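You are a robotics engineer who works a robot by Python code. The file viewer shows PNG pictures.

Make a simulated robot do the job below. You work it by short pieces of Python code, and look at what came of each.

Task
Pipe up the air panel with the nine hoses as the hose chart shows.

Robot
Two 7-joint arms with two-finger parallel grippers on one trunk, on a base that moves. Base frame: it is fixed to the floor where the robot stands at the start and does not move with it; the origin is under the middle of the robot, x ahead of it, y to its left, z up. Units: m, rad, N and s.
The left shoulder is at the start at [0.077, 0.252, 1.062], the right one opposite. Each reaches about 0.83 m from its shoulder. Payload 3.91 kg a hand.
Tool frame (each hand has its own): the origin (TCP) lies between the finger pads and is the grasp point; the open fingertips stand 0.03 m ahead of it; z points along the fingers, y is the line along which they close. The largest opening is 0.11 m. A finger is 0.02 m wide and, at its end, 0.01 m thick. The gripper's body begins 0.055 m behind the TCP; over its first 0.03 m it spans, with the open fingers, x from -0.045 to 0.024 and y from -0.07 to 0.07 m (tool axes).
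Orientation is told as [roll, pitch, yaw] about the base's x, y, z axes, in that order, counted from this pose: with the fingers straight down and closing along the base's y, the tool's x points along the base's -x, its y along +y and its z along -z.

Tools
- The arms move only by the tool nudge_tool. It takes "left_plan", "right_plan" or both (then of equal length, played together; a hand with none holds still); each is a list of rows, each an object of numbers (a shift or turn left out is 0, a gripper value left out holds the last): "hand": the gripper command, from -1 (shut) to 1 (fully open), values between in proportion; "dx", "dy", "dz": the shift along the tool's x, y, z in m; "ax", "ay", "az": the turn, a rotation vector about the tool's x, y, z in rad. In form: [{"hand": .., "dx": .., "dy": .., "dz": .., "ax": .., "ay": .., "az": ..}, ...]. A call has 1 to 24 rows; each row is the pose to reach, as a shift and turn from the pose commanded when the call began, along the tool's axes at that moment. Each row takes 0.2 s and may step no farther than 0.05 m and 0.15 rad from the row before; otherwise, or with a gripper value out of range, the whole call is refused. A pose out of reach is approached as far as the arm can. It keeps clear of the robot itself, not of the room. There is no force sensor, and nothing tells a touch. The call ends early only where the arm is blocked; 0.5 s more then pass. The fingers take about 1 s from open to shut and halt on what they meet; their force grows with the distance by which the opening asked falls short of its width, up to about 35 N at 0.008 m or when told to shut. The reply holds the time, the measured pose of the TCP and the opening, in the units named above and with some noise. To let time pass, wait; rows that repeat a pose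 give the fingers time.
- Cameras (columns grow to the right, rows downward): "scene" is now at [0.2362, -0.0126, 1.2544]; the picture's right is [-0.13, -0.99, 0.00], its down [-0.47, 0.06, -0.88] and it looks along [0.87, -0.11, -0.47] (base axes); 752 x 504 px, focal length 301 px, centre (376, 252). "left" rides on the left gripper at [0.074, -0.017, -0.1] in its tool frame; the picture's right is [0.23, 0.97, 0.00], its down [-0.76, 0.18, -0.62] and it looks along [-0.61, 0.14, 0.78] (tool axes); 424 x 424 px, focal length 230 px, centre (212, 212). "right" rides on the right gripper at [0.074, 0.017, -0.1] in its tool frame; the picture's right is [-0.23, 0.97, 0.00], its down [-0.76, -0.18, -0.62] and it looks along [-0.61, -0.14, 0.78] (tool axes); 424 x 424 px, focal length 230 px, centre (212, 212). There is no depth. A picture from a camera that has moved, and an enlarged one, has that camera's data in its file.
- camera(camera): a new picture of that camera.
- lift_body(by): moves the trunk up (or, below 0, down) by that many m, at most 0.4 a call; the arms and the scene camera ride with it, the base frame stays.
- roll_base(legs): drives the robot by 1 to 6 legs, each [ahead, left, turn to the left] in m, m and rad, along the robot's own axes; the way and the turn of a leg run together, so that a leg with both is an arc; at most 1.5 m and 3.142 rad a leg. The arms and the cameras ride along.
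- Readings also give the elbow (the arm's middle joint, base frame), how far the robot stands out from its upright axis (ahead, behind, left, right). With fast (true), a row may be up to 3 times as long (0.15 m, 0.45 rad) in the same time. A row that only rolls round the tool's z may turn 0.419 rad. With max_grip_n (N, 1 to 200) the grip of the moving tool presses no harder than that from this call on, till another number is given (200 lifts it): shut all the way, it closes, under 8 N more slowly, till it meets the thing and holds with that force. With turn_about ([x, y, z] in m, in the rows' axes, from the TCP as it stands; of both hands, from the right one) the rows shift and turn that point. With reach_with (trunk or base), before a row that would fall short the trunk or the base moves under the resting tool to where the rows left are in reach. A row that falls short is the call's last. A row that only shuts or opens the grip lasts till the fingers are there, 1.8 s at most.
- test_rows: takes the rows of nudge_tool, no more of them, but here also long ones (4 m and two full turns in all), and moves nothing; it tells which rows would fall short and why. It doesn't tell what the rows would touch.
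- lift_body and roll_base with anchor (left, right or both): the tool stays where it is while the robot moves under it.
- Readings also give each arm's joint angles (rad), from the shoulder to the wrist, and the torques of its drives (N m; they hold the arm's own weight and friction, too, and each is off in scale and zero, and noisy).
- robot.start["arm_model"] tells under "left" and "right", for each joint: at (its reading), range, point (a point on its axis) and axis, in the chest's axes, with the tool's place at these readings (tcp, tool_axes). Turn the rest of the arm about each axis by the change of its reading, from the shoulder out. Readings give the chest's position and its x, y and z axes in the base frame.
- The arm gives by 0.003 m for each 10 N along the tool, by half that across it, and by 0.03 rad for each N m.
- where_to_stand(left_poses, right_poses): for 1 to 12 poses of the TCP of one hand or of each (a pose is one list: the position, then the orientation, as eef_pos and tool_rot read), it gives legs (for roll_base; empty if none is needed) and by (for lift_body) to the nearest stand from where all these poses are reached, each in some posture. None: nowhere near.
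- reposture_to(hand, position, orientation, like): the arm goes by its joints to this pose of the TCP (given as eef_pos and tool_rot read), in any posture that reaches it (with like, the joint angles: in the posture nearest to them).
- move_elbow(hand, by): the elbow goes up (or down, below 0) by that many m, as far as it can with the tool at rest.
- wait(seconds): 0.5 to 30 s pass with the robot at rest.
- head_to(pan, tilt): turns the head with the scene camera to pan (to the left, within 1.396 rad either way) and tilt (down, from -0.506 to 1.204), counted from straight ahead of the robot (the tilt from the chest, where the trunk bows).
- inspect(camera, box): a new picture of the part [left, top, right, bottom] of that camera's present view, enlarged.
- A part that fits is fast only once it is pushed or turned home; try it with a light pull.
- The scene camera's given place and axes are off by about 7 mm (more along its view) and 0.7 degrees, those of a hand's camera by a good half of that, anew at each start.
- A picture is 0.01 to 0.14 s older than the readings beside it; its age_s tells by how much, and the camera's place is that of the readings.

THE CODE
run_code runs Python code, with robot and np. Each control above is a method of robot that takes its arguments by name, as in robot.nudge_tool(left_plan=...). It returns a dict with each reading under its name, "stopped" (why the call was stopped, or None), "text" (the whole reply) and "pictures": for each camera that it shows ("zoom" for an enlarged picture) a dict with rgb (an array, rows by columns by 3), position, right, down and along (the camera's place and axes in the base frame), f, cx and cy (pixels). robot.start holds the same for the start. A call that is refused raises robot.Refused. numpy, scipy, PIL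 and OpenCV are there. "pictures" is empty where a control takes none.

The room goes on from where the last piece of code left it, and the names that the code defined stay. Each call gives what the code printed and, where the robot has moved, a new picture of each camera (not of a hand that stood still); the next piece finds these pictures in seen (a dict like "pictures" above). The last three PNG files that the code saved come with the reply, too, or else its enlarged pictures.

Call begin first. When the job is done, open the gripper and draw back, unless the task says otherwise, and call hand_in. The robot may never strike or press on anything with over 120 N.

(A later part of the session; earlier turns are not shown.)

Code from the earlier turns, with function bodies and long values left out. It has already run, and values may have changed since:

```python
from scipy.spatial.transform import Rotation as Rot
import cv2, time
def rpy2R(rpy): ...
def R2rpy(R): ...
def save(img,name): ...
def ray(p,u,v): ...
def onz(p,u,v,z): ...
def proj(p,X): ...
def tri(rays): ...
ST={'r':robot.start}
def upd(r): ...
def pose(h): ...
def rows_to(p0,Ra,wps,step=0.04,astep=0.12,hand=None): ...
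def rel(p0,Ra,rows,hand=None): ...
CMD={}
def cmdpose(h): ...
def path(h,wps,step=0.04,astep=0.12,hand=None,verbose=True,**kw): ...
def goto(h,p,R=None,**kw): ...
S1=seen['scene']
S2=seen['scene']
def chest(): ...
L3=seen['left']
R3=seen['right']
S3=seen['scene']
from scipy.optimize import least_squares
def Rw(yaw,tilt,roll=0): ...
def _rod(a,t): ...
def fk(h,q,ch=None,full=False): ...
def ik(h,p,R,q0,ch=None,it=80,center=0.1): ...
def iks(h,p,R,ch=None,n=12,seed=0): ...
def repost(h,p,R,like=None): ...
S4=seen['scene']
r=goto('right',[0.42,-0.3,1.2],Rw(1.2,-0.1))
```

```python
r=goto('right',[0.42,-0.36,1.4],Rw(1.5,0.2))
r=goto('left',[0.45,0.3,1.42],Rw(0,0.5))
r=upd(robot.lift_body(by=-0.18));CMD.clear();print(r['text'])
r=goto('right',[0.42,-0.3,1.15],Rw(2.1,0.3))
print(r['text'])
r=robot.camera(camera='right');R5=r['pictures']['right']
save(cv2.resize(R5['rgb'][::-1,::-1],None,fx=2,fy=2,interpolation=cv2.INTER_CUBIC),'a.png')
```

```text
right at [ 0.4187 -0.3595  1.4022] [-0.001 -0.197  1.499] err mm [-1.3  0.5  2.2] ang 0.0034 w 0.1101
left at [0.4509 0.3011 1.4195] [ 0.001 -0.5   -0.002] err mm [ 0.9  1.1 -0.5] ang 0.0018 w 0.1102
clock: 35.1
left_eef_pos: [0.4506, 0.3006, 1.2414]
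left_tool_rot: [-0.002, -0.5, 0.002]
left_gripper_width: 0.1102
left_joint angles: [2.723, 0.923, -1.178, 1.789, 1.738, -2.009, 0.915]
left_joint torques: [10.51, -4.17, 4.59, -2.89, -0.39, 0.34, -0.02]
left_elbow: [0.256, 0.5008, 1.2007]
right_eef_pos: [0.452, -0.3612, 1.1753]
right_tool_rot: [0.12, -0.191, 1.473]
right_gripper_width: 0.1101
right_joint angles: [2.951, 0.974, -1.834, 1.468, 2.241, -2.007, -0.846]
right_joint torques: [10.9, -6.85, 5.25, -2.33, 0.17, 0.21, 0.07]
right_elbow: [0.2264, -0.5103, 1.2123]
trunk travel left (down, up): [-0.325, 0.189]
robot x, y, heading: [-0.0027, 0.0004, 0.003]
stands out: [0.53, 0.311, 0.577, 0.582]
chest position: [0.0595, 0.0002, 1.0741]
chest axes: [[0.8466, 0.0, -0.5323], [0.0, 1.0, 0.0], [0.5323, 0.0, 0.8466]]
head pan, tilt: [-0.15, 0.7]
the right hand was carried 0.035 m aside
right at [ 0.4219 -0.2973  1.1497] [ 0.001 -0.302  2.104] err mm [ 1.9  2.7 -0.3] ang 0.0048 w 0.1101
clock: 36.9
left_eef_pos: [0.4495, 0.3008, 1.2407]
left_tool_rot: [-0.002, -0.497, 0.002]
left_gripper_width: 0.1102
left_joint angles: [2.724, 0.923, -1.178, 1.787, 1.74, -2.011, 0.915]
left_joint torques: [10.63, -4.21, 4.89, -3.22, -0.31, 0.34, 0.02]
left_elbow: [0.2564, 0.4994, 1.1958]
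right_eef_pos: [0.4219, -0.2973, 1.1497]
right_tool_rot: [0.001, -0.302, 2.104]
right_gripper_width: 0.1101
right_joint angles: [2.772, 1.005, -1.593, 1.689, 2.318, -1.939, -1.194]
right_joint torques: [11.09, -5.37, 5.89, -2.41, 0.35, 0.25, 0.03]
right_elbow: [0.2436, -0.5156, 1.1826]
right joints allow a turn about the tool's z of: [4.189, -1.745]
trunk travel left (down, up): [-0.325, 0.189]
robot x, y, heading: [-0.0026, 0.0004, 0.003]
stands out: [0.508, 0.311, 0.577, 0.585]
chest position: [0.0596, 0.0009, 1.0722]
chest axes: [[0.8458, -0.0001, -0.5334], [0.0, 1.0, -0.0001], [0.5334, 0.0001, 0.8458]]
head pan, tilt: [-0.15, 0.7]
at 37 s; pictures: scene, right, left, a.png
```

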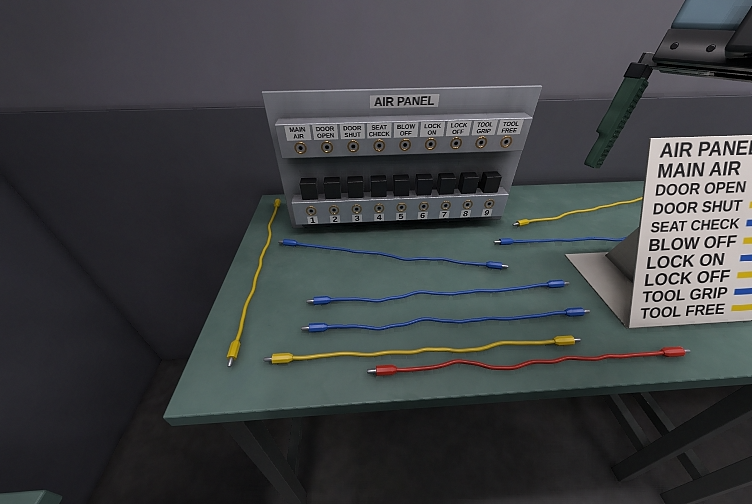

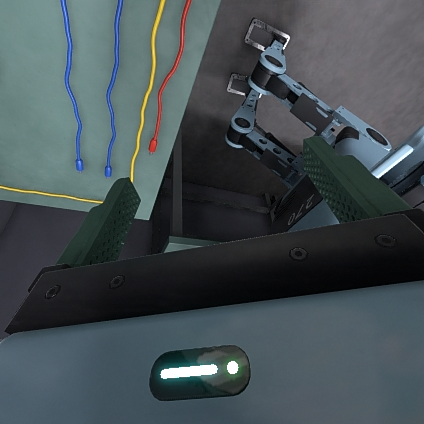

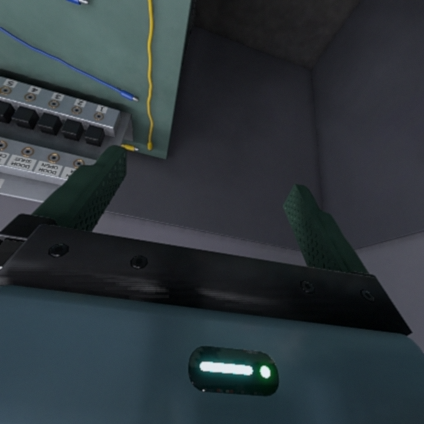

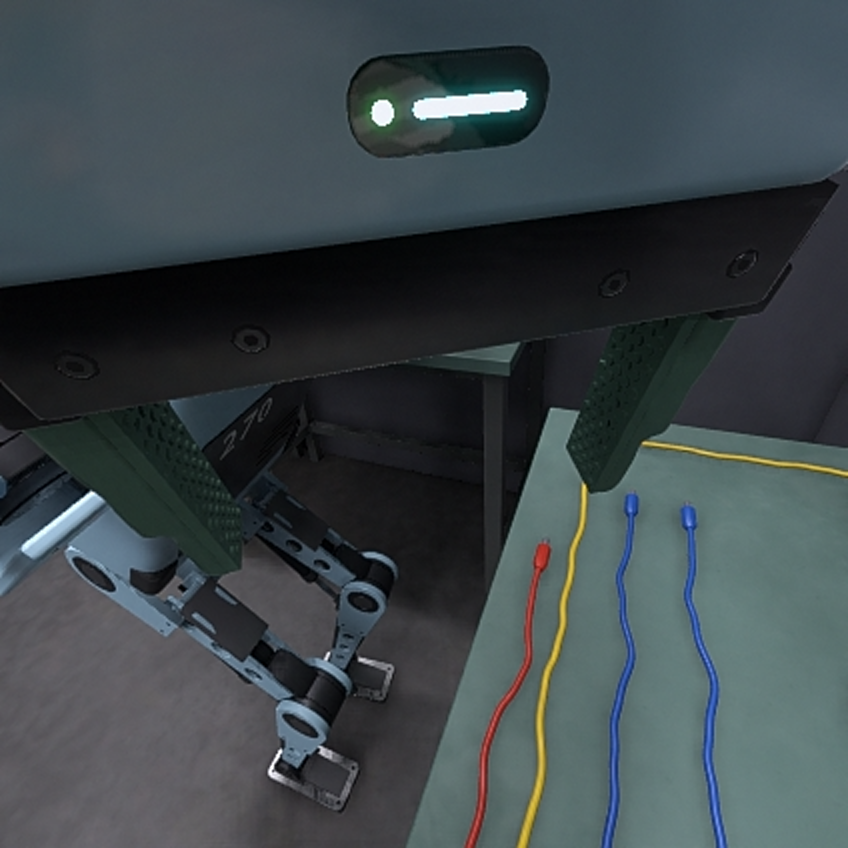

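```python
S5=seen['scene']
for n,uv in dict(legL1=(296,478),legL2=(312,481),legR=(570,458),legR2=(610,478)).items(): print(n,onz(S4,*uv,0))
for n,uv in dict(footR_a=(253,18),footR_b=(290,36),footR_c=(281,54),footR_d=(245,41),footL=(231,73),footL2=(227,92)).items(): print(n,onz(R5,*uv,0.01))
for n,uv in dict(kneeR=(273,62),kneeL=(241,125)).items(): print(n,onz(R5,*uv,0.4),onz(R5,*uv,0.5))
print('kneeR',tri([ray(R5,273,64),ray(seen['right'],273,64)]))
print(onz(R5,177,150,0.0),onz(R5,177,235,0.75))
r=upd(robot.head_to(pan=-0.15,tilt=1.0))
r=robot.camera(camera='scene');S6=r['pictures']['scene']
save(np.clip((S6['rgb']/255.)**0.5*255,0,255).astype(np.uint8),'a.png')
```

```text
legL1 [0.4888 0.2473 0.    ]
legL2 [0.4697 0.1851 0.    ]
legR [ 0.3896 -0.859  -0.    ]
legR2 [ 0.3047 -0.9714  0.    ]
footR_a [ 0.1067 -0.1501  0.01  ]
footR_b [-0.0841 -0.1408  0.01  ]
footR_c [-0.0839 -0.066   0.01  ]
footR_d [ 0.1045 -0.0645  0.01  ]
footL [0.1147 0.0802 0.01  ]
footL2 [0.0996 0.175  0.01  ]
kneeR [ 0.1036 -0.143   0.4   ] [ 0.1468 -0.1734  0.5   ]
kneeL [0.1094 0.1046 0.4   ] [0.1519 0.0441 0.5   ]
kneeR (array([ 0.5422, -0.4527,  1.4144]), [6.947562107041945e-17, 6.947562107041945e-17])
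[0.2796 0.6363 0.    ] [0.3041 0.4484 0.75  ]
at 38 s; pictures: scene, a.png
```

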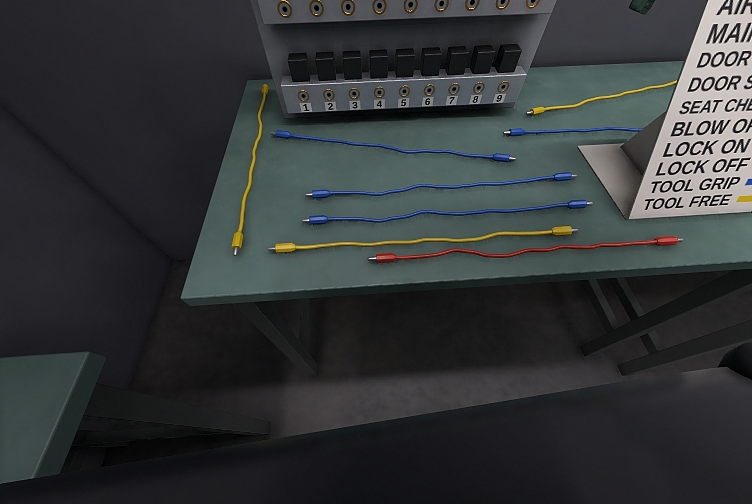

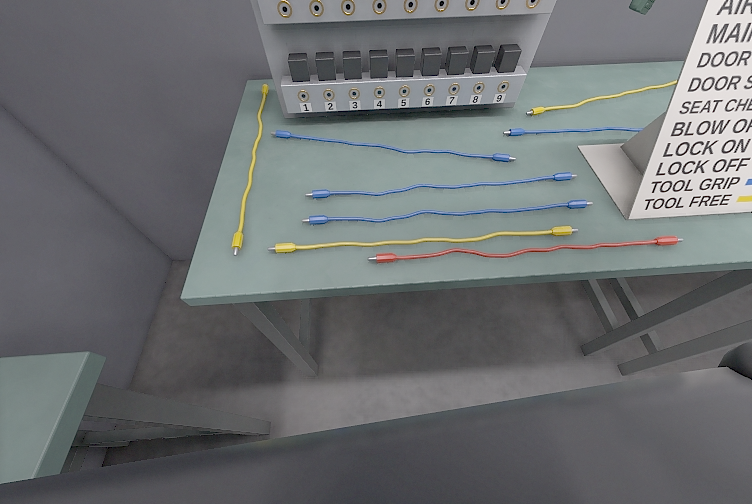

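```python
r=goto('right',[0.44,-0.25,1.17],Rw(0.2,0.7))
r=goto('left',[0.45,0.3,1.18],Rw(0,0.7))
r=upd(robot.lift_body(by=0.06));CMD.clear()
r=upd(robot.roll_base(legs=[[0.18,-0.02,-0.1]]));CMD.clear();print(r['text'])
r=upd(robot.head_to(pan=-0.15,tilt=0.75))
```

```text
right at [ 0.4411 -0.2484  1.1689] [-0.003 -0.7    0.206] err mm [ 1.1  1.6 -1.1] ang 0.0047 w 0.1101
left at [0.4493 0.2983 1.1796] [ 0.003 -0.704 -0.009] err mm [-0.7 -1.7 -0.4] ang 0.0084 w 0.1102
clock: 46.5
left_eef_pos: [0.6526, 0.224, 1.24]
left_tool_rot: [0.0, -0.704, -0.104]
left_gripper_width: 0.1102
left_joint angles: [2.199, 0.962, -0.756, 2.087, 1.447, -2.005, 0.963]
left_joint torques: [11.09, -1.37, 4.69, -2.97, -0.47, 0.37, -0.02]
left_elbow: [0.492, 0.4581, 1.1718]
right_eef_pos: [0.591, -0.3201, 1.2293]
right_tool_rot: [0.0, -0.698, 0.109]
right_gripper_width: 0.1101
right_joint angles: [2.19, 0.908, -0.763, 2.14, 1.524, -1.92, 0.935]
right_joint torques: [10.95, -0.51, 4.01, -3.01, -0.49, 0.48, 0.08]
right_elbow: [0.4081, -0.5581, 1.1707]
trunk travel left (down, up): [-0.384, 0.13]
robot x, y, heading: [0.1745, -0.0311, -0.099]
stands out: [0.48, 0.297, 0.593, 0.58]
chest position: [0.2234, -0.0336, 1.1295]
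chest axes: [[0.877, -0.0867, -0.4727], [0.0983, 0.9952, -0.0001], [0.4704, -0.0463, 0.8812]]
head pan, tilt: [-0.15, 1.0]
at 48 s; pictures: scene, right, left
```

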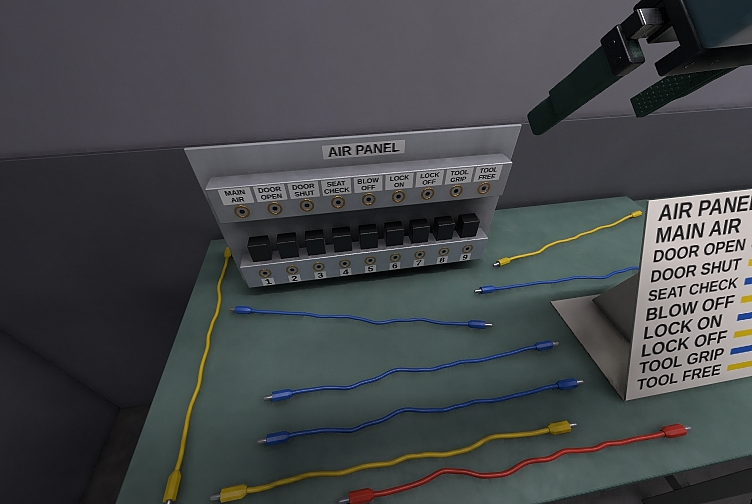

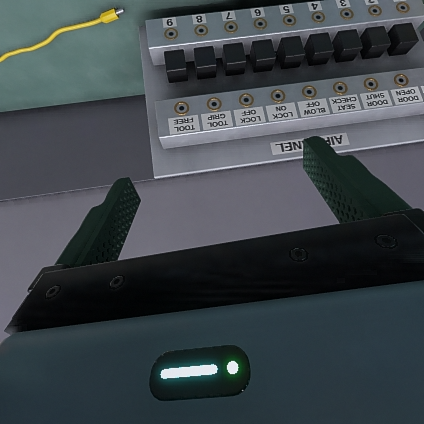

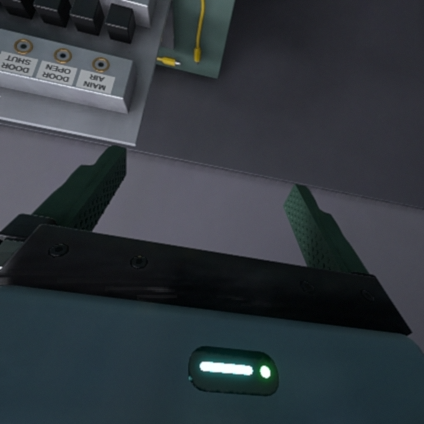

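```python
S7=seen['scene'];R7=seen['right'];L7=seen['left']
print('U1',tri([ray(S7,242,211),ray(S2,302,186),ray(L7,101,65)]))
print('U9',tri([ray(S7,484,188),ray(S2,501,180),ray(R7,181,107)]))
print('U2',tri([ray(S7,275,208),ray(R7,401,80),ray(L7,63,56)]))
print('L9',tri([ray(S7,466,250),ray(S2,487,238),ray(R7,171,34)]))
print('L2',tri([ray(S7,292,270),ray(S2,335,245),ray(R7,402,6)]))
print('TL',tri([ray(S7,184,148),ray(S2,267,134),ray(L7,138,146)]))
print('TR',tri([ray(S7,521,124),ray(S2,533,128),ray(R7,155,178)]))
r=robot.inspect(camera='left',box=[70,0,220,150]);save(r['pictures']['zoom']['rgb'][::-1,::-1],'a.png')
r=robot.inspect(camera='right',box=[140,10,260,130]);save(r['pictures']['zoom']['rgb'][::-1,::-1],'b.png')
print({a:b for a,b in r['pictures']['zoom'].items() if a!='rgb'}); print(r.keys())
```

```text
U1 (array([0.8195, 0.0456, 1.0172]), [0.004391908138381673, 0.002264202999925403, 0.006606588090763628])
U9 (array([ 0.775 , -0.3526,  1.0223]), [0.0010905361719053866, 0.0012026483832517452, 0.002265830150457353])
U2 (array([ 0.8064, -0.0023,  1.0242]), [0.005916454435337562, 0.003106212881683554, 0.006998392749809268])
L9 (array([ 0.7757, -0.3525,  0.8814]), [0.003985786029993287, 0.0021427480158248834, 0.0028190296498922856])
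L2 (array([ 0.7542, -0.0079,  0.9246]), [0.003992644207525282, 0.01173492575940544, 0.011326275549505752])
TL (array([0.8695, 0.1043, 1.1066]), [0.005227371058476554, 0.0021495053334561116, 0.006617965924198803])
TR (array([ 0.8071, -0.4128,  1.1143]), [0.0022351107831079567, 0.0023621903114639797, 0.004156139422366234])
{'position': array([ 0.4675, -0.3174,  1.2603]), 'right': array([0.0679, 0.9871, 0.1452]), 'down': array([ 0.2012, -0.1561,  0.967 ]), 'along': array([ 0.9772, -0.0363, -0.2092]), 'f': 812.8, 'cx': 254.4, 'cy': 713.7, 'age_s': 0.108}
dict_keys(['stopped', 'text', '3.53 times; it has an f, cx and cy of its own', 'pictures'])
at 48 s; pictures: a.png, b.png
```

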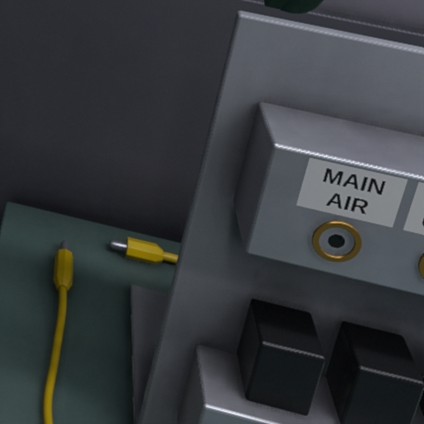

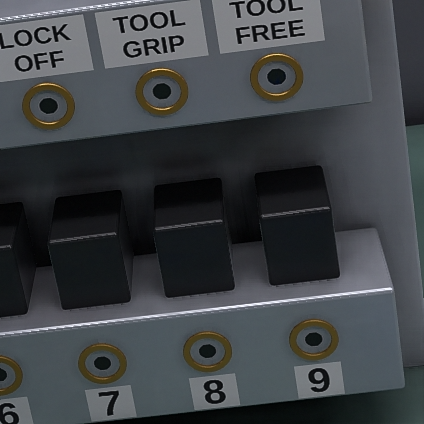

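```python
print('chart', tri([ray(S7,648,200),ray(S2,638,179),ray(S4,554,212),ray(R3,213,214)]), onz(S7,624,400,0.8),onz(S7,550,301,0.8),onz(S7,594,297,0.8))
PAN=dict(x=0.797,y=-0.153,zl=0.88,zu=1.02,yaw=-0.11,s=0.05,du=0.0)
def panax():
    a=PAN['yaw'];return np.array([np.cos(a),np.sin(a),0]),np.array([-np.sin(a),np.cos(a),0])
def port(n):
    nn,t=panax();k=int(n[1]);u=n[0]=='U'
    return np.array([PAN['x'],PAN['y'],PAN['zu'] if u else PAN['zl']])+t*(5-k)*PAN['s']+nn*(PAN['du'] if u else 0)
PORTS=[a+str(k) for a in 'LU' for k in range(1,10)]
def boxd(X,c,R,hs):
    d=np.abs((X-c)@R)-hs
    return np.linalg.norm(np.maximum(d,0),axis=-1)+np.minimum(d.max(-1),0)
def Rz(a): return Rot.from_euler('z',a).as_matrix()
def obstacles():
    nn,t=panax();o=np.array([PAN['x'],PAN['y'],0]);Rp=Rz(PAN['yaw']);Z=np.array([0,0,1.])
    ob={}
    ob['table']=(np.array([0.69,-0.5,0.78]),Rz(-0.092),np.array([0.305,0.72,0.02]))
    ob['table2']=(np.array([-0.1,0.85,0.78]),Rz(-0.07),np.array([0.5,0.5,0.03]))
    ob['plate']=(o+nn*0.043+Z*0.955,Rp,np.array([0.005,0.262,0.157]))
    ob['upper']=(o+nn*0.02+Z*1.03,Rp,np.array([0.02,0.242,0.036]))
    ob['lower']=(o+nn*0.02+Z*0.875,Rp,np.array([0.02,0.242,0.03]))
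    ob['valves']=(o+nn*0.024+Z*0.925,Rp,np.array([0.018,0.22,0.025]))
    ob['foot']=(o+nn*0.08+Z*0.82,Rp,np.array([0.05,0.262,0.02]))
    a=np.array([0.478,-0.487,0.8]);b=np.array([0.618,-0.487,1.078]);b[1]=-0.495
    u=(b-a)/np.linalg.norm(b-a);w=np.array([-0.09,-1,0]);w-=u*(w@u);w/=np.linalg.norm(w)
    ob['chart']=((a+b)/2+w*0.21,np.array([np.cross(w,u),w,u]).T,np.array([0.006,0.215,np.linalg.norm(b-a)/2]))
    ob['chartfoot']=(np.array([0.55,-0.70,0.80]),Rz(-0.09),np.array([0.10,0.21,0.006]))
    ob['chartback']=(np.array([0.59,-0.72,0.86]),Rz(-0.09),np.array([0.05,0.17,0.07]))
    ob['wall']=(np.array([1.6,0,1.]),Rz(-0.092),np.array([0.5,2,1.]))
    return ob
def handpts(h,p,R,w=0.04):
    pts=[];rad=[]
    for x in (-0.045,-0.01,0.024):
        for y in np.linspace(-0.07,0.07,5):
            for z in (-0.055,-0.085,-0.115): pts.append((x,y,z));rad.append(0.002)
    s=1 if h=='right' else -1
    pts.append((0.078,0.017*s,-0.108));rad.append(0.026)
    pts.append((0,0,-0.14));rad.append(0.045)
    return p+np.array(pts)@R.T,np.array(rad)
def armpts(h,q,ch=None):
    p,R,J,ax=fk(h,q,ch,True);pts=[];rad=[]
    for a,b,r0,r1 in ((1,3,0.06,0.06),(3,5,0.062,0.05)):
        for t in np.linspace(0,1,7): pts.append(J[a]*(1-t)+J[b]*t);rad.append(r0*(1-t)+r1*t)
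    return np.array(pts),np.array(rad),p,R
def clear(h,q,ch=None):
    A,ra,p,R=armpts(h,q,ch);B,rb=handpts(h,p,R);out=[]
    for n,(c,Rb,hs) in obstacles().items():
        out.append((float((boxd(A,c,Rb,hs)-ra).min()),'arm-'+n));out.append((float((boxd(B,c,Rb,hs)-rb).min()),'hand-'+n))
    return sorted(out)
def qnow(h): return np.array(ST['r'][h+'_joint angles'],float)
def sim(h,wps,q=None,start=None,ch=None,verbose=True):
    p0,Ra=start if start else cmdpose(h);q=qnow(h) if q is None else q
    worst={};mm=9;emax=0
    for p,R in rows_to(p0,Ra,wps,0.03,0.12):
        q,e,m,el=ik(h,p,R,q,ch,it=16,center=0.05);mm=min(mm,m);emax=max(emax,e)
        for d,n in clear(h,q,ch)[:4]: worst[n]=min(worst.get(n,9),round(d,3))
    w=sorted(worst.items(),key=lambda a:a[1])[:4]
    if verbose:print('sim',h,'q',q.round(2),'margin %.2f err %.3f'%(mm,emax),'elbow',el.round(2),w)
    return q,mm,emax,w
def rectify(p,X,e1,e2,half=0.025,res=0.0002):
    g=np.arange(-half,half+res/2,res);A,B=np.meshgrid(g,g)
    uv=proj(p,(X+A[...,None]*e1+B[...,None]*e2).reshape(-1,3)).reshape(len(g),len(g),2).astype(np.float32)
    return cv2.remap(p['rgb'],uv[...,0]-0.5,uv[...,1]-0.5,cv2.INTER_CUBIC),g
def zoomat(cam,p,X,size):
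    H,W=p['rgb'].shape[:2];u,v=proj(p,X);sx=size*W/H
    l=int(round(np.clip(u-sx/2,0,W-sx)));t=int(round(np.clip(v-size/2,0,H-size)))
    return robot.inspect(camera=cam,box=[l,t,l+int(round(sx)),t+int(size)])['pictures']['zoom']
t0=time.time()
z=zoomat('right',R7,port('U8'),71);print(time.time()-t0)
nn,t=panax();im,g=rectify(z,port('U8'),-t,np.array([0,0,-1.]))
save(cv2.resize(im,None,fx=2,fy=2),'a.png')
for h in ['left','right']: print(clear(h,qnow(h))[:3])
sim('right',[(np.array([0.68,-0.25,1.03]),Rw(-0.11,0.55)),(np.array([0.68,-0.3,0.9]),Rw(-0.11,0.55))])
sim('right',[(np.array([0.68,-0.25,1.03]),Rw(-0.11,0.55)),(np.array([0.72,0.05,0.9]),Rw(-0.11,0.55))])
sim('left',[(np.array([0.68,0.1,1.03]),Rw(-0.11,0.55)),(np.array([0.74,-0.35,0.9]),Rw(-0.11,0.55))])
```

```text
chart (array([ 0.6159, -0.485 ,  1.0767]), [0.00047035255758206505, 0.0018145653167525643, 0.0032249891157254966, 0.0019219935654120799]) [ 0.468  -0.4863  0.8   ] [ 0.6647 -0.5011  0.8   ] [ 0.6512 -0.5962  0.8   ]
0.4666428565979004
[(0.2641846391536289, 'arm-table2'), (0.2965598215778155, 'arm-table'), (0.29671056625434294, 'hand-plate')]
[(0.1532034249881959, 'arm-chart'), (0.207191302584223, 'hand-chart'), (0.21691898327375825, 'arm-chartback')]
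sim right q [ 1.9   0.91 -1.56  2.11  0.89 -1.35  1.3 ] margin 0.20 err 0.000 elbow [ 0.42 -0.55  1.08] [('arm-chart', 0.062), ('hand-upper', 0.09), ('hand-valves', 0.097), ('hand-lower', 0.11)]
sim right q [ 1.99 -0.16 -1.67  1.36  0.97 -1.47  1.59] margin 0.20 err 0.000 elbow [ 0.55 -0.24  1.09] [('arm-chart', 0.067), ('hand-upper', 0.088), ('hand-valves', 0.095), ('hand-lower', 0.109)]
sim left q [ 1.92 -0.39 -1.57  0.62  0.91 -1.35  1.28] margin 0.01 err 0.271 elbow [0.54 0.03 1.08] [('hand-upper', -0.01), ('hand-valves', -0.005), ('hand-plate', -0.003), ('hand-lower', 0.024)]
at 48 s; pictures: a.png
```

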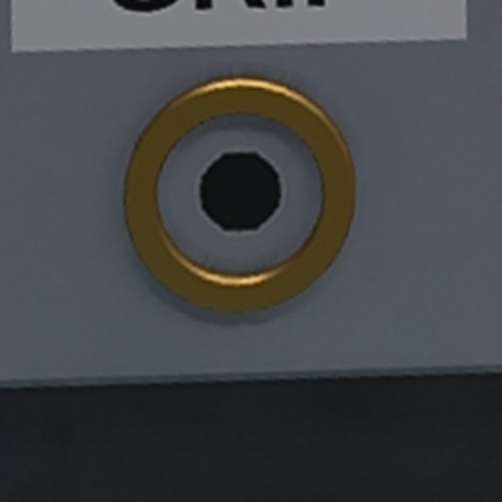

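```python
def detect_port(p,X,half=0.024,dbg=False):
    nn,t=panax();e1=-t;e2=np.array([0,0,-1.]);res=0.0002
    im,g=rectify(p,X,e1,e2,half,res);f=im.astype(np.float32)
    gray=f.mean(2);yel=(f[...,0]-f[...,2])/(gray+10)
    k=np.arange(-62,63)*res;A,B=np.meshgrid(k,k);rr=np.hypot(A,B)
    ring=((rr>0.0085)&(rr<0.0112)).astype(np.float32);ann=((rr>0.0048)&(rr<0.007)).astype(np.float32);hole=(rr<0.003).astype(np.float32)
    F=lambda a,K:cv2.filter2D(a,-1,K/K.sum(),borderType=cv2.BORDER_CONSTANT)
    sy=F(np.clip(yel,0,1),ring)-F(np.clip(yel,0,1),ann);ga=F(gray,ann);gh=F(gray,hole);sh=(ga-gh)/(ga+5)
    sc=np.clip(sy,0,1)*np.clip(sh,0,1);i,j=np.unravel_index(sc.argmax(),sc.shape)
    if sc[i,j]<0.15 or min(i,j,len(g)-1-i,len(g)-1-j)<35:return None
    I,J=np.mgrid[:len(g),:len(g)];ci,cj=float(i),float(j)
    for _ in range(3):
        m=np.hypot(I-ci,J-cj)*res<0.0056
        w=np.clip(((ga[i,j]+gh[i,j])/2-gray)/(0.3*(ga[i,j]-gh[i,j]))+0.5,0,1)*m
        ci,cj=(w*I).sum()/w.sum(),(w*J).sum()/w.sum()
    dia=2*np.sqrt(w.sum()/np.pi)*res
    if not 0.0068<dia<0.0092:return None
    Y=X+(g[0]+cj*res)*e1+(g[0]+ci*res)*e2
    return proj(p,Y),Y,float(sc[i,j]),dia
def camd(p): return {k:(np.array(v) if k in('position','right','down','along') else v) for k,v in p.items() if k!='rgb'}
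OBS=[]
def observe(cam,nmax=6,tag=None):
    p=robot.camera(camera=cam)['pictures'][cam];H,W=p['rgb'].shape[:2];c=[]
    for n in PORTS:
        u,v=proj(p,port(n))
        if 15<u<W-15 and 15<v<(H-15 if cam=='scene' else 255) and detect_port(p,port(n)) is not None:c.append(n)
    if len(c)>nmax:c=[c[i] for i in np.linspace(0,len(c)-1,nmax).round().astype(int)]
    vid=len({o['vid'] for o in OBS});got=[]
    for n in c:
        dist=np.linalg.norm(port(n)-p['position'])
        z=zoomat(cam,p,port(n),int(max(H/6+1,0.06*p['f']/dist)));d=detect_port(z,port(n))
        if d is None:continue
        OBS.append(dict(cam=cam,n=n,uv=d[0],c=camd(z),vid=vid,dia=d[3],pose=pose(cam) if cam!='scene' else None,q=qnow(cam) if cam!='scene' else None));got.append((n,((d[1]-port(n))*1e3).round(1)[1:].tolist()))
    print(cam,got)
observe('scene',8);observe('right');observe('left')
for p,R in [((0.66,-0.25,1.08),Rw(-0.11,0.55)),((0.68,-0.28,0.97),Rw(-0.11,0.8)),((0.68,-0.25,0.9),Rw(0.3,0.5)),((0.66,-0.15,0.92),Rw(-0.5,0.6)),((0.70,-0.12,1.02),Rw(-0.11,0.5)),((0.7,0.0,0.9),Rw(-0.11,0.55)),((0.7,-0.02,1.05),Rw(0.4,0.5))]:
    q,mm,e,w=sim('right',[(np.array(p),R)],verbose=False)
    if w[0][1]<0.035 or e>0.005: print('skip',p,mm,e,w);continue
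    r=goto('right',p,R);upd(robot.wait(seconds=0.5));print(clear('right',qnow('right'))[:2],ST['r']['right_elbow']);observe('right')
```

```text
scene [('L1', [1.4, -12.9]), ('L3', [-1.6, -9.5]), ('L6', [-3.4, -4.5]), ('L8', [-3.1, -1.3]), ('U2', [0.4, -7.6]), ('U4', [-1.8, -5.3]), ('U7', [-2.5, -1.8]), ('U9', [-1.4, 0.5])]
right [('L2', [13.5, -9.0]), ('L5', [4.5, -2.2]), ('L8', [0.3, 4.6]), ('U3', [10.4, -1.7]), ('U6', [3.2, 2.9]), ('U9', [0.8, 7.4])]
left [('U1', [0.0, 5.3]), ('U2', [0.4, 6.8]), ('U3', [1.3, 8.3])]
right at [ 0.6589 -0.2494  1.0799] [ 0.005 -0.551 -0.112] err mm [-1.1  0.6 -0.1] ang 0.0044 w 0.1101
[(0.10181971995172837, 'arm-chart'), (0.14284910547740734, 'hand-upper')] [0.4565, -0.5178, 1.146]
right [('L3', [9.7, -5.5]), ('L5', [4.3, -1.4]), ('L7', [1.7, 2.5]), ('U4', [7.1, 1.6]), ('U7', [2.6, 4.7]), ('U9', [3.0, 6.7])]
right at [ 0.6791 -0.2828  0.9728] [-0.001 -0.799 -0.11 ] err mm [-0.9 -2.8  2.8] ang 0.0014 w 0.1101
[(0.08629104085596791, 'arm-chart'), (0.10885546822168506, 'hand-upper')] [0.42, -0.5457, 1.0835]
right [('L5', [6.0, 3.5]), ('L6', [4.2, 4.4]), ('L7', [3.2, 5.1]), ('L8', [2.9, 5.9]), ('L9', [3.1, 6.6])]
right at [ 0.6799 -0.2519  0.8999] [ 0.002 -0.505  0.297] err mm [-0.1 -1.9 -0.1] ang 0.0057 w 0.1101
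[(0.05928340778875371, 'arm-chart'), (0.06734826977613535, 'hand-upper')] [0.4276, -0.5378, 1.0753]
right [('L6', [4.9, 4.1]), ('L7', [3.3, 4.8]), ('L8', [2.4, 5.7])]
right at [ 0.6598 -0.1511  0.9197] [-0.003 -0.605 -0.503] err mm [-0.2 -1.1 -0.3] ang 0.0073 w 0.1101
[(0.049164768283911905, 'arm-chart'), (0.10244427259833701, 'hand-upper')] [0.5239, -0.4044, 1.0636]
right [('L3', [3.1, 4.5]), ('L5', [0.1, 6.0]), ('L6', [-0.3, 6.7]), ('L7', [-0.2, 7.4]), ('L8', [0.7, 8.1]), ('L9', [2.1, 8.7])]
right at [ 0.6994 -0.1204  1.0199] [ 0.001 -0.498 -0.112] err mm [-0.6 -0.4 -0.1] ang 0.0027 w 0.1101
[(0.07022644786692891, 'arm-chart'), (0.08841797499354832, 'hand-upper')] [0.5281, -0.4015, 1.137]
right [('L1', [13.5, -8.7]), ('L3', [5.6, -4.9]), ('L4', [2.9, -2.9]), ('L6', [0.0, 0.7]), ('L7', [-0.3, 2.4]), ('L9', [1.4, 5.8])]
right at [0.6977 0.0001 0.9027] [-0.002 -0.549 -0.109] err mm [-2.3  0.1  2.7] ang 0.002 w 0.1101
[(0.10534779144292117, 'hand-upper'), (0.11197220665246314, 'hand-valves')] [0.5456, -0.2919, 1.074]
right [('L1', [5.2, 1.6]), ('L2', [1.9, 2.3]), ('L3', [-0.5, 3.0]), ('L4', [-2.2, 3.7])]
right at [ 0.6995 -0.0206  1.0506] [-0.002 -0.5    0.409] err mm [-0.5 -0.6  0.6] ang 0.0082 w 0.1101
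[(0.08147269027520687, 'hand-upper'), (0.1003110225351082, 'hand-plate')] [0.5434, -0.3526, 1.152]
right [('L1', [10.4, -10.1]), ('L3', [3.0, -6.1]), ('L4', [0.5, -4.0]), ('U1', [11.0, 0.0]), ('U2', [7.0, 1.0]), ('U5', [-0.4, 3.6])]
at 61 s; pictures: scene, right, 123_zoom.png, 124_zoom.png, 125_zoom.png
```

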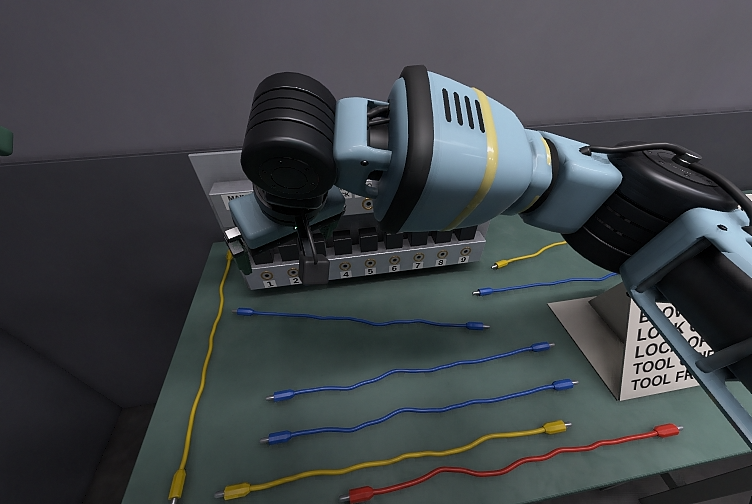

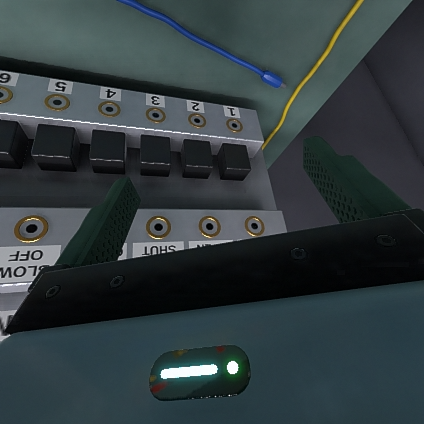

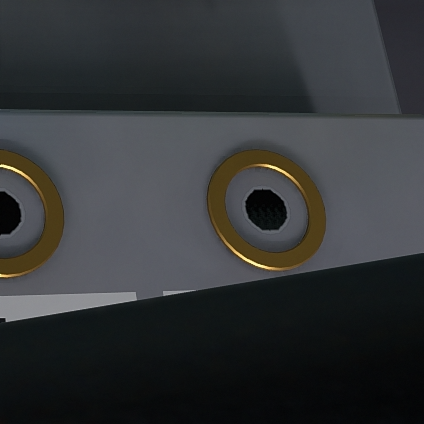

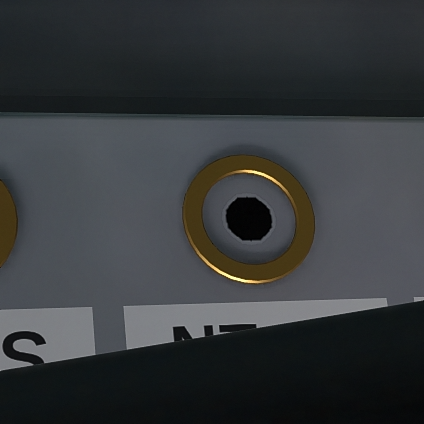

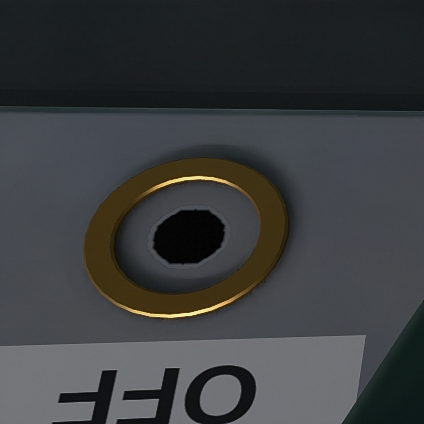

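```python
CAL={c:np.zeros(6) for c in ['left','right','scene']}
def fix(p,cam,cal=None):
    cal=CAL[cam] if cal is None else cal
    M=np.array([p['right'],p['down'],p['along']],float).T
    U,_,Vt=np.linalg.svd(M);M=U@Vt
    q=dict(p);q['position']=np.array(p['position'])+M@cal[:3];M2=M@Rot.from_rotvec(cal[3:]).as_matrix()
    q['right'],q['down'],q['along']=M2.T;return q
KEYS=['x','y','zl','zu','yaw','s','du']
def bundle(obs,cams,show=False):
    x0=np.r_[[PAN[k] for k in KEYS],np.concatenate([CAL[c] for c in cams])]
    def setx(x):
        for k,v in zip(KEYS,x):PAN[k]=float(v)
        for i,c in enumerate(cams):CAL[c]=x[7+6*i:13+6*i].copy()
    def res(x):
        setx(x);out=[]
        for o in obs:
            c=fix(o['c'],o['cam']);X=port(o['n']);dist=np.linalg.norm(X-c['position'])
            out+=list((proj(c,X)-o['uv'])/c['f']*dist*1e3/(0.3+dist*1.0))
        for c in cams: out+=list(CAL[c][:3]/0.005)+list(CAL[c][3:]/0.01)
        return np.array(out)
    s=least_squares(res,x0,x_scale=0.01,loss='soft_l1');setx(s.x)
    cov=np.linalg.inv(s.jac.T@s.jac)
    print(PAN,'\nsd',np.sqrt(np.diag(cov)));[print(c,CAL[c]) for c in cams]
    by={}
    for o in obs:
        c=fix(o['c'],o['cam']);X=port(o['n']);dist=np.linalg.norm(X-c['position'])
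        by.setdefault((o['cam'],o['vid']),[]).append((proj(c,X)-o['uv'])/c['f']*dist*1e3)
    for k,v in by.items(): print(k,np.mean(v,0).round(2),np.std(v,0).round(2))
bundle(OBS,['right','left','scene'])
print(np.mean([o['dia'] for o in OBS]))
```

```text
{'x': 0.789090969806415, 'y': -0.15096465866866035, 'zl': 0.8878144709055982, 'zu': 1.0274451232793456, 'yaw': -0.07044892928783762, 's': 0.04992008394420066, 'du': 0.0007981795509266523} 
sd [0.0005 0.0009 0.0016 0.0016 0.0022 0.0001 0.0005 0.0009 0.0015 0.0006
 0.0015 0.002  0.0011 0.0027 0.0041 0.0047 0.0119 0.0078 0.0061 0.0029
 0.0032 0.0016 0.0055 0.0052 0.0026]
right [-0.003   0.0016 -0.0008  0.0011  0.0076  0.0024]
left [ 0.0001 -0.003  -0.005   0.0085 -0.0022 -0.0013]
scene [ 0.0016 -0.0042 -0.0068  0.0001 -0.0085 -0.0036]
('scene', 0) [-0.01  0.  ] [0.19 0.16]
('right', 1) [ 0.48 -0.08] [0.66 0.28]
('left', 2) [ 0.   -0.01] [0.1 0.1]
('right', 3) [0.09 0.11] [0.18 0.1 ]
('right', 4) [-0.4   0.03] [0.07 0.21]
('right', 5) [0.55 0.2 ] [0.02 0.04]
('right', 6) [ 0.02 -2.13] [0.15 0.34]
('right', 7) [-0.23  0.57] [0.09 0.1 ]
('right', 8) [0.02 0.14] [0.03 0.07]
('right', 9) [ 0.01 -0.15] [0.19 0.17]
0.008142673
at 61 s; pictures: none, as the robot has not moved
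```

```python
def tiny(): save(np.zeros((8,8,3),np.uint8),'z.png')
def safe(h,wps,minc=0.03,verbose=False,**kw):
    wps=[(np.array(p,float),R) for p,R in wps]
    q,mm,e,w=sim(h,wps,verbose=verbose)
    if w[0][1]<minc or e>0.005: print('SKIP',h,wps[-1][0],'margin',mm,'err',e,w);return None
    r=path(h,wps,**kw);print('   clr',[(round(d,3),n) for d,n in clear(h,qnow(h))[:2]],'q',qnow(h).round(2));return r
safe('right',[((0.62,-0.2,1.15),Rw(0,0.6)),((0.58,-0.36,1.22),Rw(0,0.6))])
for p,R in [((0.68,0.05,1.08),Rw(-0.3,0.55)),((0.69,0.02,0.97),Rw(-0.07,0.8)),((0.69,0.02,0.9),Rw(-0.6,0.5)),((0.68,-0.06,0.92),Rw(0.3,0.6)),((0.70,-0.08,1.03),Rw(-0.07,0.5)),((0.72,-0.05,0.9),Rw(-0.07,0.5)),((0.68,0.1,1.05),Rw(-0.9,0.5))]:
    if safe('left',[(p,R)]) is None: continue
    upd(robot.wait(seconds=0.5));observe('left')
bundle(OBS,['right','left','scene']);tiny()
```

```text
right at [ 0.5816 -0.359   1.2187] [ 0.003 -0.597 -0.001] err mm [ 1.6  1.  -1.3] ang 0.004 w 0.1101
   clr [(0.196, 'hand-chart'), (0.216, 'arm-chart')] q [ 2.28  1.09 -1.01  2.14  1.61 -1.82  0.94]
left at [0.6797 0.0498 1.0797] [ 0.    -0.551 -0.301] err mm [-0.3 -0.2 -0.3] ang 0.0014 w 0.1102
   clr [(0.129, 'hand-upper'), (0.139, 'hand-plate')] q [ 2.05  0.67 -1.23  2.13  1.24 -1.67  1.18]
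left [('U1', [0.4, 4.2]), ('U2', [1.4, 4.1]), ('U6', [5.4, 3.5])]
left at [0.6899 0.0184 0.9708] [-0.001 -0.8   -0.066] err mm [-0.1 -1.6  0.8] ang 0.0034 w 0.1102
   clr [(0.117, 'hand-upper'), (0.153, 'hand-valves')] q [ 1.87  0.56 -1.49  2.2   0.64 -1.69  1.58]
left [('L1', [-0.2, 5.4]), ('L2', [1.0, 5.3]), ('L3', [2.2, 5.1]), ('L4', [3.5, 5.0]), ('L5', [4.8, 4.8])]
left at [0.6911 0.0209 0.9017] [-0.005 -0.502 -0.599] err mm [1.1 0.9 1.7] ang 0.005 w 0.1102
   clr [(0.066, 'hand-upper'), (0.071, 'hand-valves')] q [ 1.82  0.68 -1.53  2.04  0.98 -1.24  0.92]
left [('L1', [0.8, 3.3]), ('L2', [2.2, 3.4])]
left at [ 0.68   -0.0595  0.9205] [ 0.004 -0.6    0.301] err mm [0.  0.5 0.5] ang 0.0046 w 0.1102
   clr [(0.082, 'hand-upper'), (0.097, 'hand-valves')] q [ 1.84  0.19 -1.54  1.81  0.82 -1.85  1.92]
left [('L1', [-0.6, 3.7]), ('L2', [0.7, 3.4]), ('L3', [2.3, 3.1]), ('L4', [3.8, 2.9]), ('L5', [6.8, 3.0])]
left at [ 0.7012 -0.0791  1.0311] [ 0.004 -0.499 -0.074] err mm [1.2 0.9 1.1] ang 0.0042 w 0.1102
   clr [(0.085, 'hand-upper'), (0.116, 'hand-plate')] q [ 2.07  0.23 -1.42  1.76  1.12 -1.7   1.48]
left [('L3', [0.9, 5.5]), ('L4', [2.5, 5.4]), ('L5', [4.1, 5.1]), ('L6', [5.8, 5.1]), ('L7', [7.5, 4.8])]
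left at [ 0.7232 -0.0486  0.8989] [ 0.004 -0.503 -0.076] err mm [ 3.2  1.4 -1.1] ang 0.0062 w 0.1102
   clr [(0.063, 'hand-upper'), (0.067, 'hand-valves')] q [ 1.86  0.33 -1.57  1.76  0.89 -1.5   1.48]
left [('L2', [-1.0, 2.7]), ('L3', [0.6, 2.4]), ('L4', [2.2, 2.3])]
left at [0.679  0.1002 1.0496] [-0.002 -0.499 -0.902] err mm [-1.   0.2 -0.4] ang 0.0036 w 0.1102
   clr [(0.093, 'hand-upper'), (0.106, 'hand-plate')] q [ 2.05  0.96 -1.34  2.1   1.53 -1.31  0.36]
left [('U1', [-1.7, 3.9])]
{'x': 0.7883889887593614, 'y': -0.15129028861930177, 'zl': 0.8896972033043016, 'zu': 1.0294692378196466, 'yaw': -0.07411510643748272, 's': 0.04984660165818761, 'du': 0.0008597498323512758} 
sd [0.0004 0.0007 0.0012 0.0013 0.0017 0.     0.0004 0.0008 0.0012 0.0005
 0.0015 0.0017 0.0009 0.0011 0.0014 0.0008 0.0036 0.0031 0.0014 0.0028
 0.0032 0.0014 0.0056 0.0049 0.0024]
right [-0.0028  0.0035 -0.0017  0.0023  0.0052  0.0037]
left [-0.0005  0.0017 -0.0047  0.0145 -0.0027 -0.0005]
scene [ 0.001  -0.0061 -0.0081 -0.0014 -0.0067 -0.0016]
('scene', 0) [-0.01  0.01] [0.13 0.21]
('right', 1) [0.81 0.01] [0.8  0.34]
('left', 2) [ 0.08 -0.76] [0.05 0.02]
('right', 3) [ 0.25 -0.1 ] [0.1  0.15]
('right', 4) [-0.29  0.06] [0.1  0.26]
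('right', 5) [ 1.   -0.02] [0.1  0.05]
('right', 6) [-0.13 -2.01] [0.07 0.41]
('right', 7) [-0.4   0.49] [0.04 0.07]
('right', 8) [-0.06  0.32] [0.07 0.07]
('right', 9) [0.01 0.03] [0.11 0.2 ]
('left', 10) [0.36 0.36] [0.36 0.32]
('left', 11) [0.69 0.09] [0.05 0.05]
('left', 12) [-1.96 -0.49] [0.   0.05]
('left', 13) [-0.79 -0.47] [1.67 0.92]
('left', 14) [-1.26  0.68] [0.72 0.13]
('left', 15) [ 0.31 -0.02] [0.39 0.08]
('left', 16) [ 1.57 -0.47] [0. 0.]
at 78 s; pictures: scene, right, left, z.png
```

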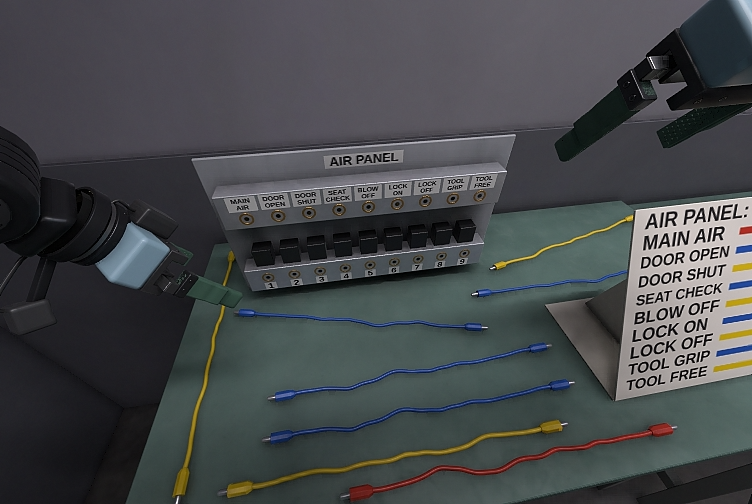

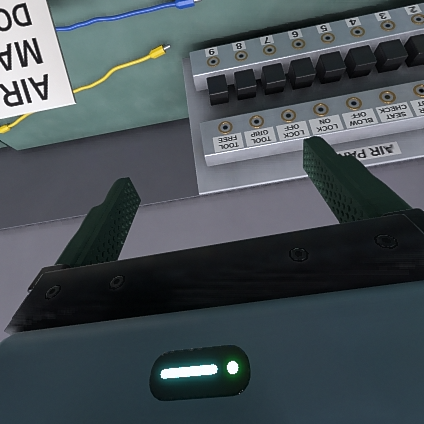

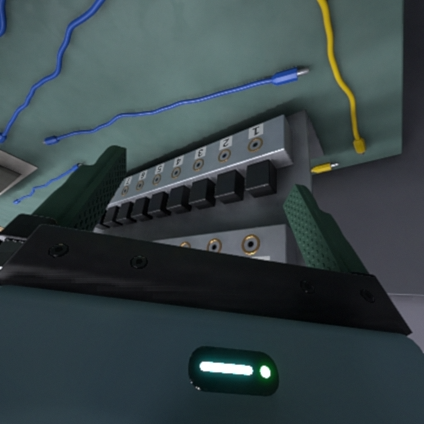

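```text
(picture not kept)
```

```python
for i in range(6):
    r=upd(robot.wait(seconds=0.5))
    p=robot.camera(camera='right')['pictures']['right']
    z=robot.inspect(camera='right',box=[220,85,291,156])['pictures']['zoom']
    d=detect_port(fix(z,'right'),port('U8'))
    print(r['right_eef_pos'],r['right_tool_rot'],p['position'],z['position'],z['along'],d[0],(d[1]-port('U8'))*1e3)
ims=[]
for g in [1,0,-0.7,-1]:
    r=upd(robot.nudge_tool(right_plan=[dict(hand=g)]));print(r['right_gripper_width'])
    z=robot.inspect(camera='right',box=[110,110,350,280])['pictures']['zoom'];ims.append(z['rgb']);print(z['rgb'].shape,z['f'],z['cx'],z['cy'])
save(np.vstack([np.hstack(ims[:2]),np.hstack(ims[2:])]),'a.png')
```

```text
[0.5815, -0.3595, 1.2188] [0.002, -0.599, 0.0] [ 0.4633 -0.3432  1.2611] [ 0.4633 -0.3432  1.2611] [ 0.9426 -0.1396 -0.3033] [218.681  218.7634] [ 0.0086  0.1155 -1.0658]
[0.5815, -0.3595, 1.2188] [0.002, -0.599, 0.0] [ 0.4633 -0.3432  1.2611] [ 0.4633 -0.3432  1.2611] [ 0.9426 -0.1397 -0.3034] [218.7657 218.9321] [ 0.0088  0.1184 -1.0601]
[0.5815, -0.3596, 1.2188] [0.002, -0.599, 0.0] [ 0.4633 -0.3432  1.2611] [ 0.4633 -0.3432  1.2611] [ 0.9426 -0.1397 -0.3034] [218.8472 218.946 ] [ 0.0091  0.1226 -1.0519]
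[0.5815, -0.3596, 1.2188] [0.002, -0.599, 0.0] [ 0.4633 -0.3432  1.2611] [ 0.4633 -0.3432  1.2611] [ 0.9426 -0.1397 -0.3034] [218.8626 218.8758] [ 0.0094  0.1262 -1.049 ]
[0.5815, -0.3596, 1.2188] [0.002, -0.599, 0.0] [ 0.4633 -0.3432  1.2611] [ 0.4633 -0.3432  1.2611] [ 0.9426 -0.1397 -0.3034] [218.8488 218.8276] [ 0.0093  0.1256 -1.0646]
[0.5815, -0.3596, 1.2188] [0.002, -0.599, 0.0] [ 0.4633 -0.3432  1.2611] [ 0.4633 -0.3432  1.2611] [ 0.9426 -0.1397 -0.3034] [218.8253 218.863 ] [ 0.0085  0.1149 -1.0485]
0.1101
(424, 424, 3) 406.4 180.2 242.0
0.0556
(424, 424, 3) 406.4 180.2 242.0
0.0167
(424, 424, 3) 406.4 180.2 242.0
0.0
(424, 424, 3) 406.4 180.2 242.0
at 84 s; pictures: scene, right, a.png
```

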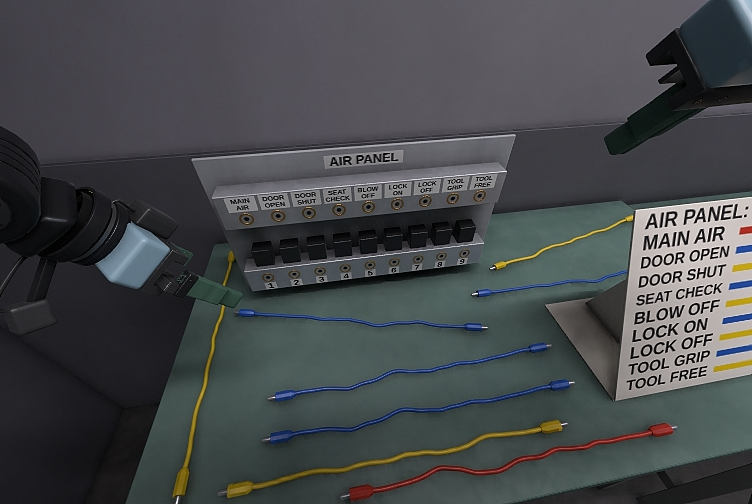

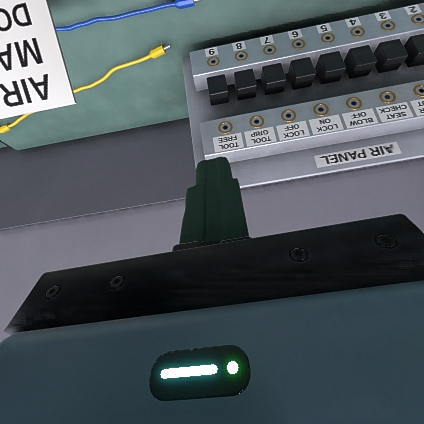

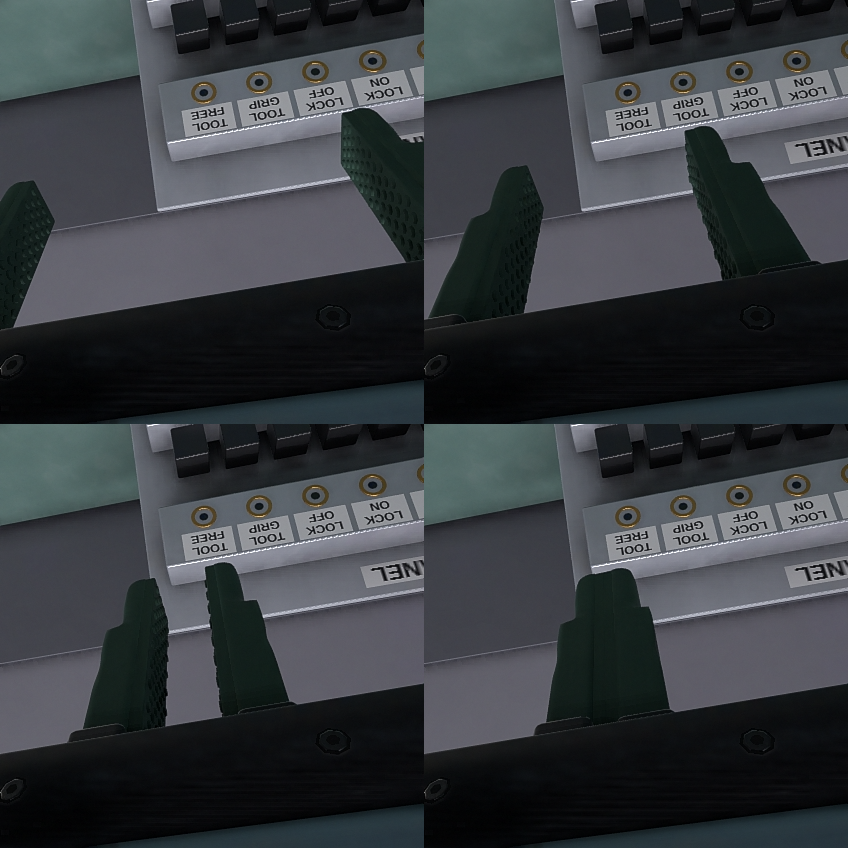

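```python
def mount(h,p):
    pp,R=pose(h);M=np.array([p['right'],p['down'],p['along']],float).T
    return R.T@(np.array(p['position'])-pp),R.T@M
MN={}
for h in ['left','right']:
    ts=[];Ms=[]
    for o in OBS:
        if o['cam']==h:
            pp,R=o['pose'];c=o['c'];ts.append(R.T@(c['position']-pp));Ms.append(R.T@np.array([c['right'],c['down'],c['along']]).T)
    M=np.mean(Ms,0);U,_,Vt=np.linalg.svd(M);MN[h]=(np.median(ts,0),U@Vt);print(h,MN[h],np.std(ts,0))
def toolcam(h,p,cal=None):
    q=dict(p);q['position']=MN[h][0];q['right'],q['down'],q['along']=MN[h][1].T
    return fix(q,h,cal)
FZ={}
for h in ['right','left']:
    r=upd(robot.nudge_tool(**{h+'_plan':[dict(hand=1)]}));w=r[h+'_gripper_width'];ims=[]
    full=robot.camera(camera=h)['pictures'][h]
    for s in (-1,1):
        tc=toolcam(h,full);z=zoomat(h,tc,np.array([0,s*w/2,0.027]),71);FZ[h,s]=z
        im=np.clip((z['rgb']/255.)**0.55*255,0,255).astype(np.uint8).copy()
        for cal,col in ((np.zeros(6),(255,0,0)),(CAL[h],(255,255,0))):
            for x in (-0.01,0.01):
                u,v=proj(toolcam(h,z,cal),np.array([x,s*w/2,0.03]));cv2.circle(im,(int(u),int(v)),3,col,-1)
        ims.append(im)
    save(np.hstack(ims),h+'.png');print(toolcam(h,full)['position'])
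```

```text
left (array([ 0.0745, -0.0173, -0.1004]), array([[ 0.2265, -0.7616, -0.6072],
       [ 0.974 ,  0.1772,  0.1411],
       [ 0.0001, -0.6234,  0.7819]])) [0.0009 0.0003 0.0014]
right (array([ 0.0737,  0.016 , -0.1011]), array([[-0.2275, -0.7606, -0.608 ],
       [ 0.9738, -0.178 , -0.1417],
       [-0.0005, -0.6243,  0.7812]])) [0.0007 0.0005 0.001 ]
[ 0.0726  0.0129 -0.1046]
[ 0.0759 -0.0181 -0.1051]
at 85 s; pictures: scene, right, right.png, left.png
```

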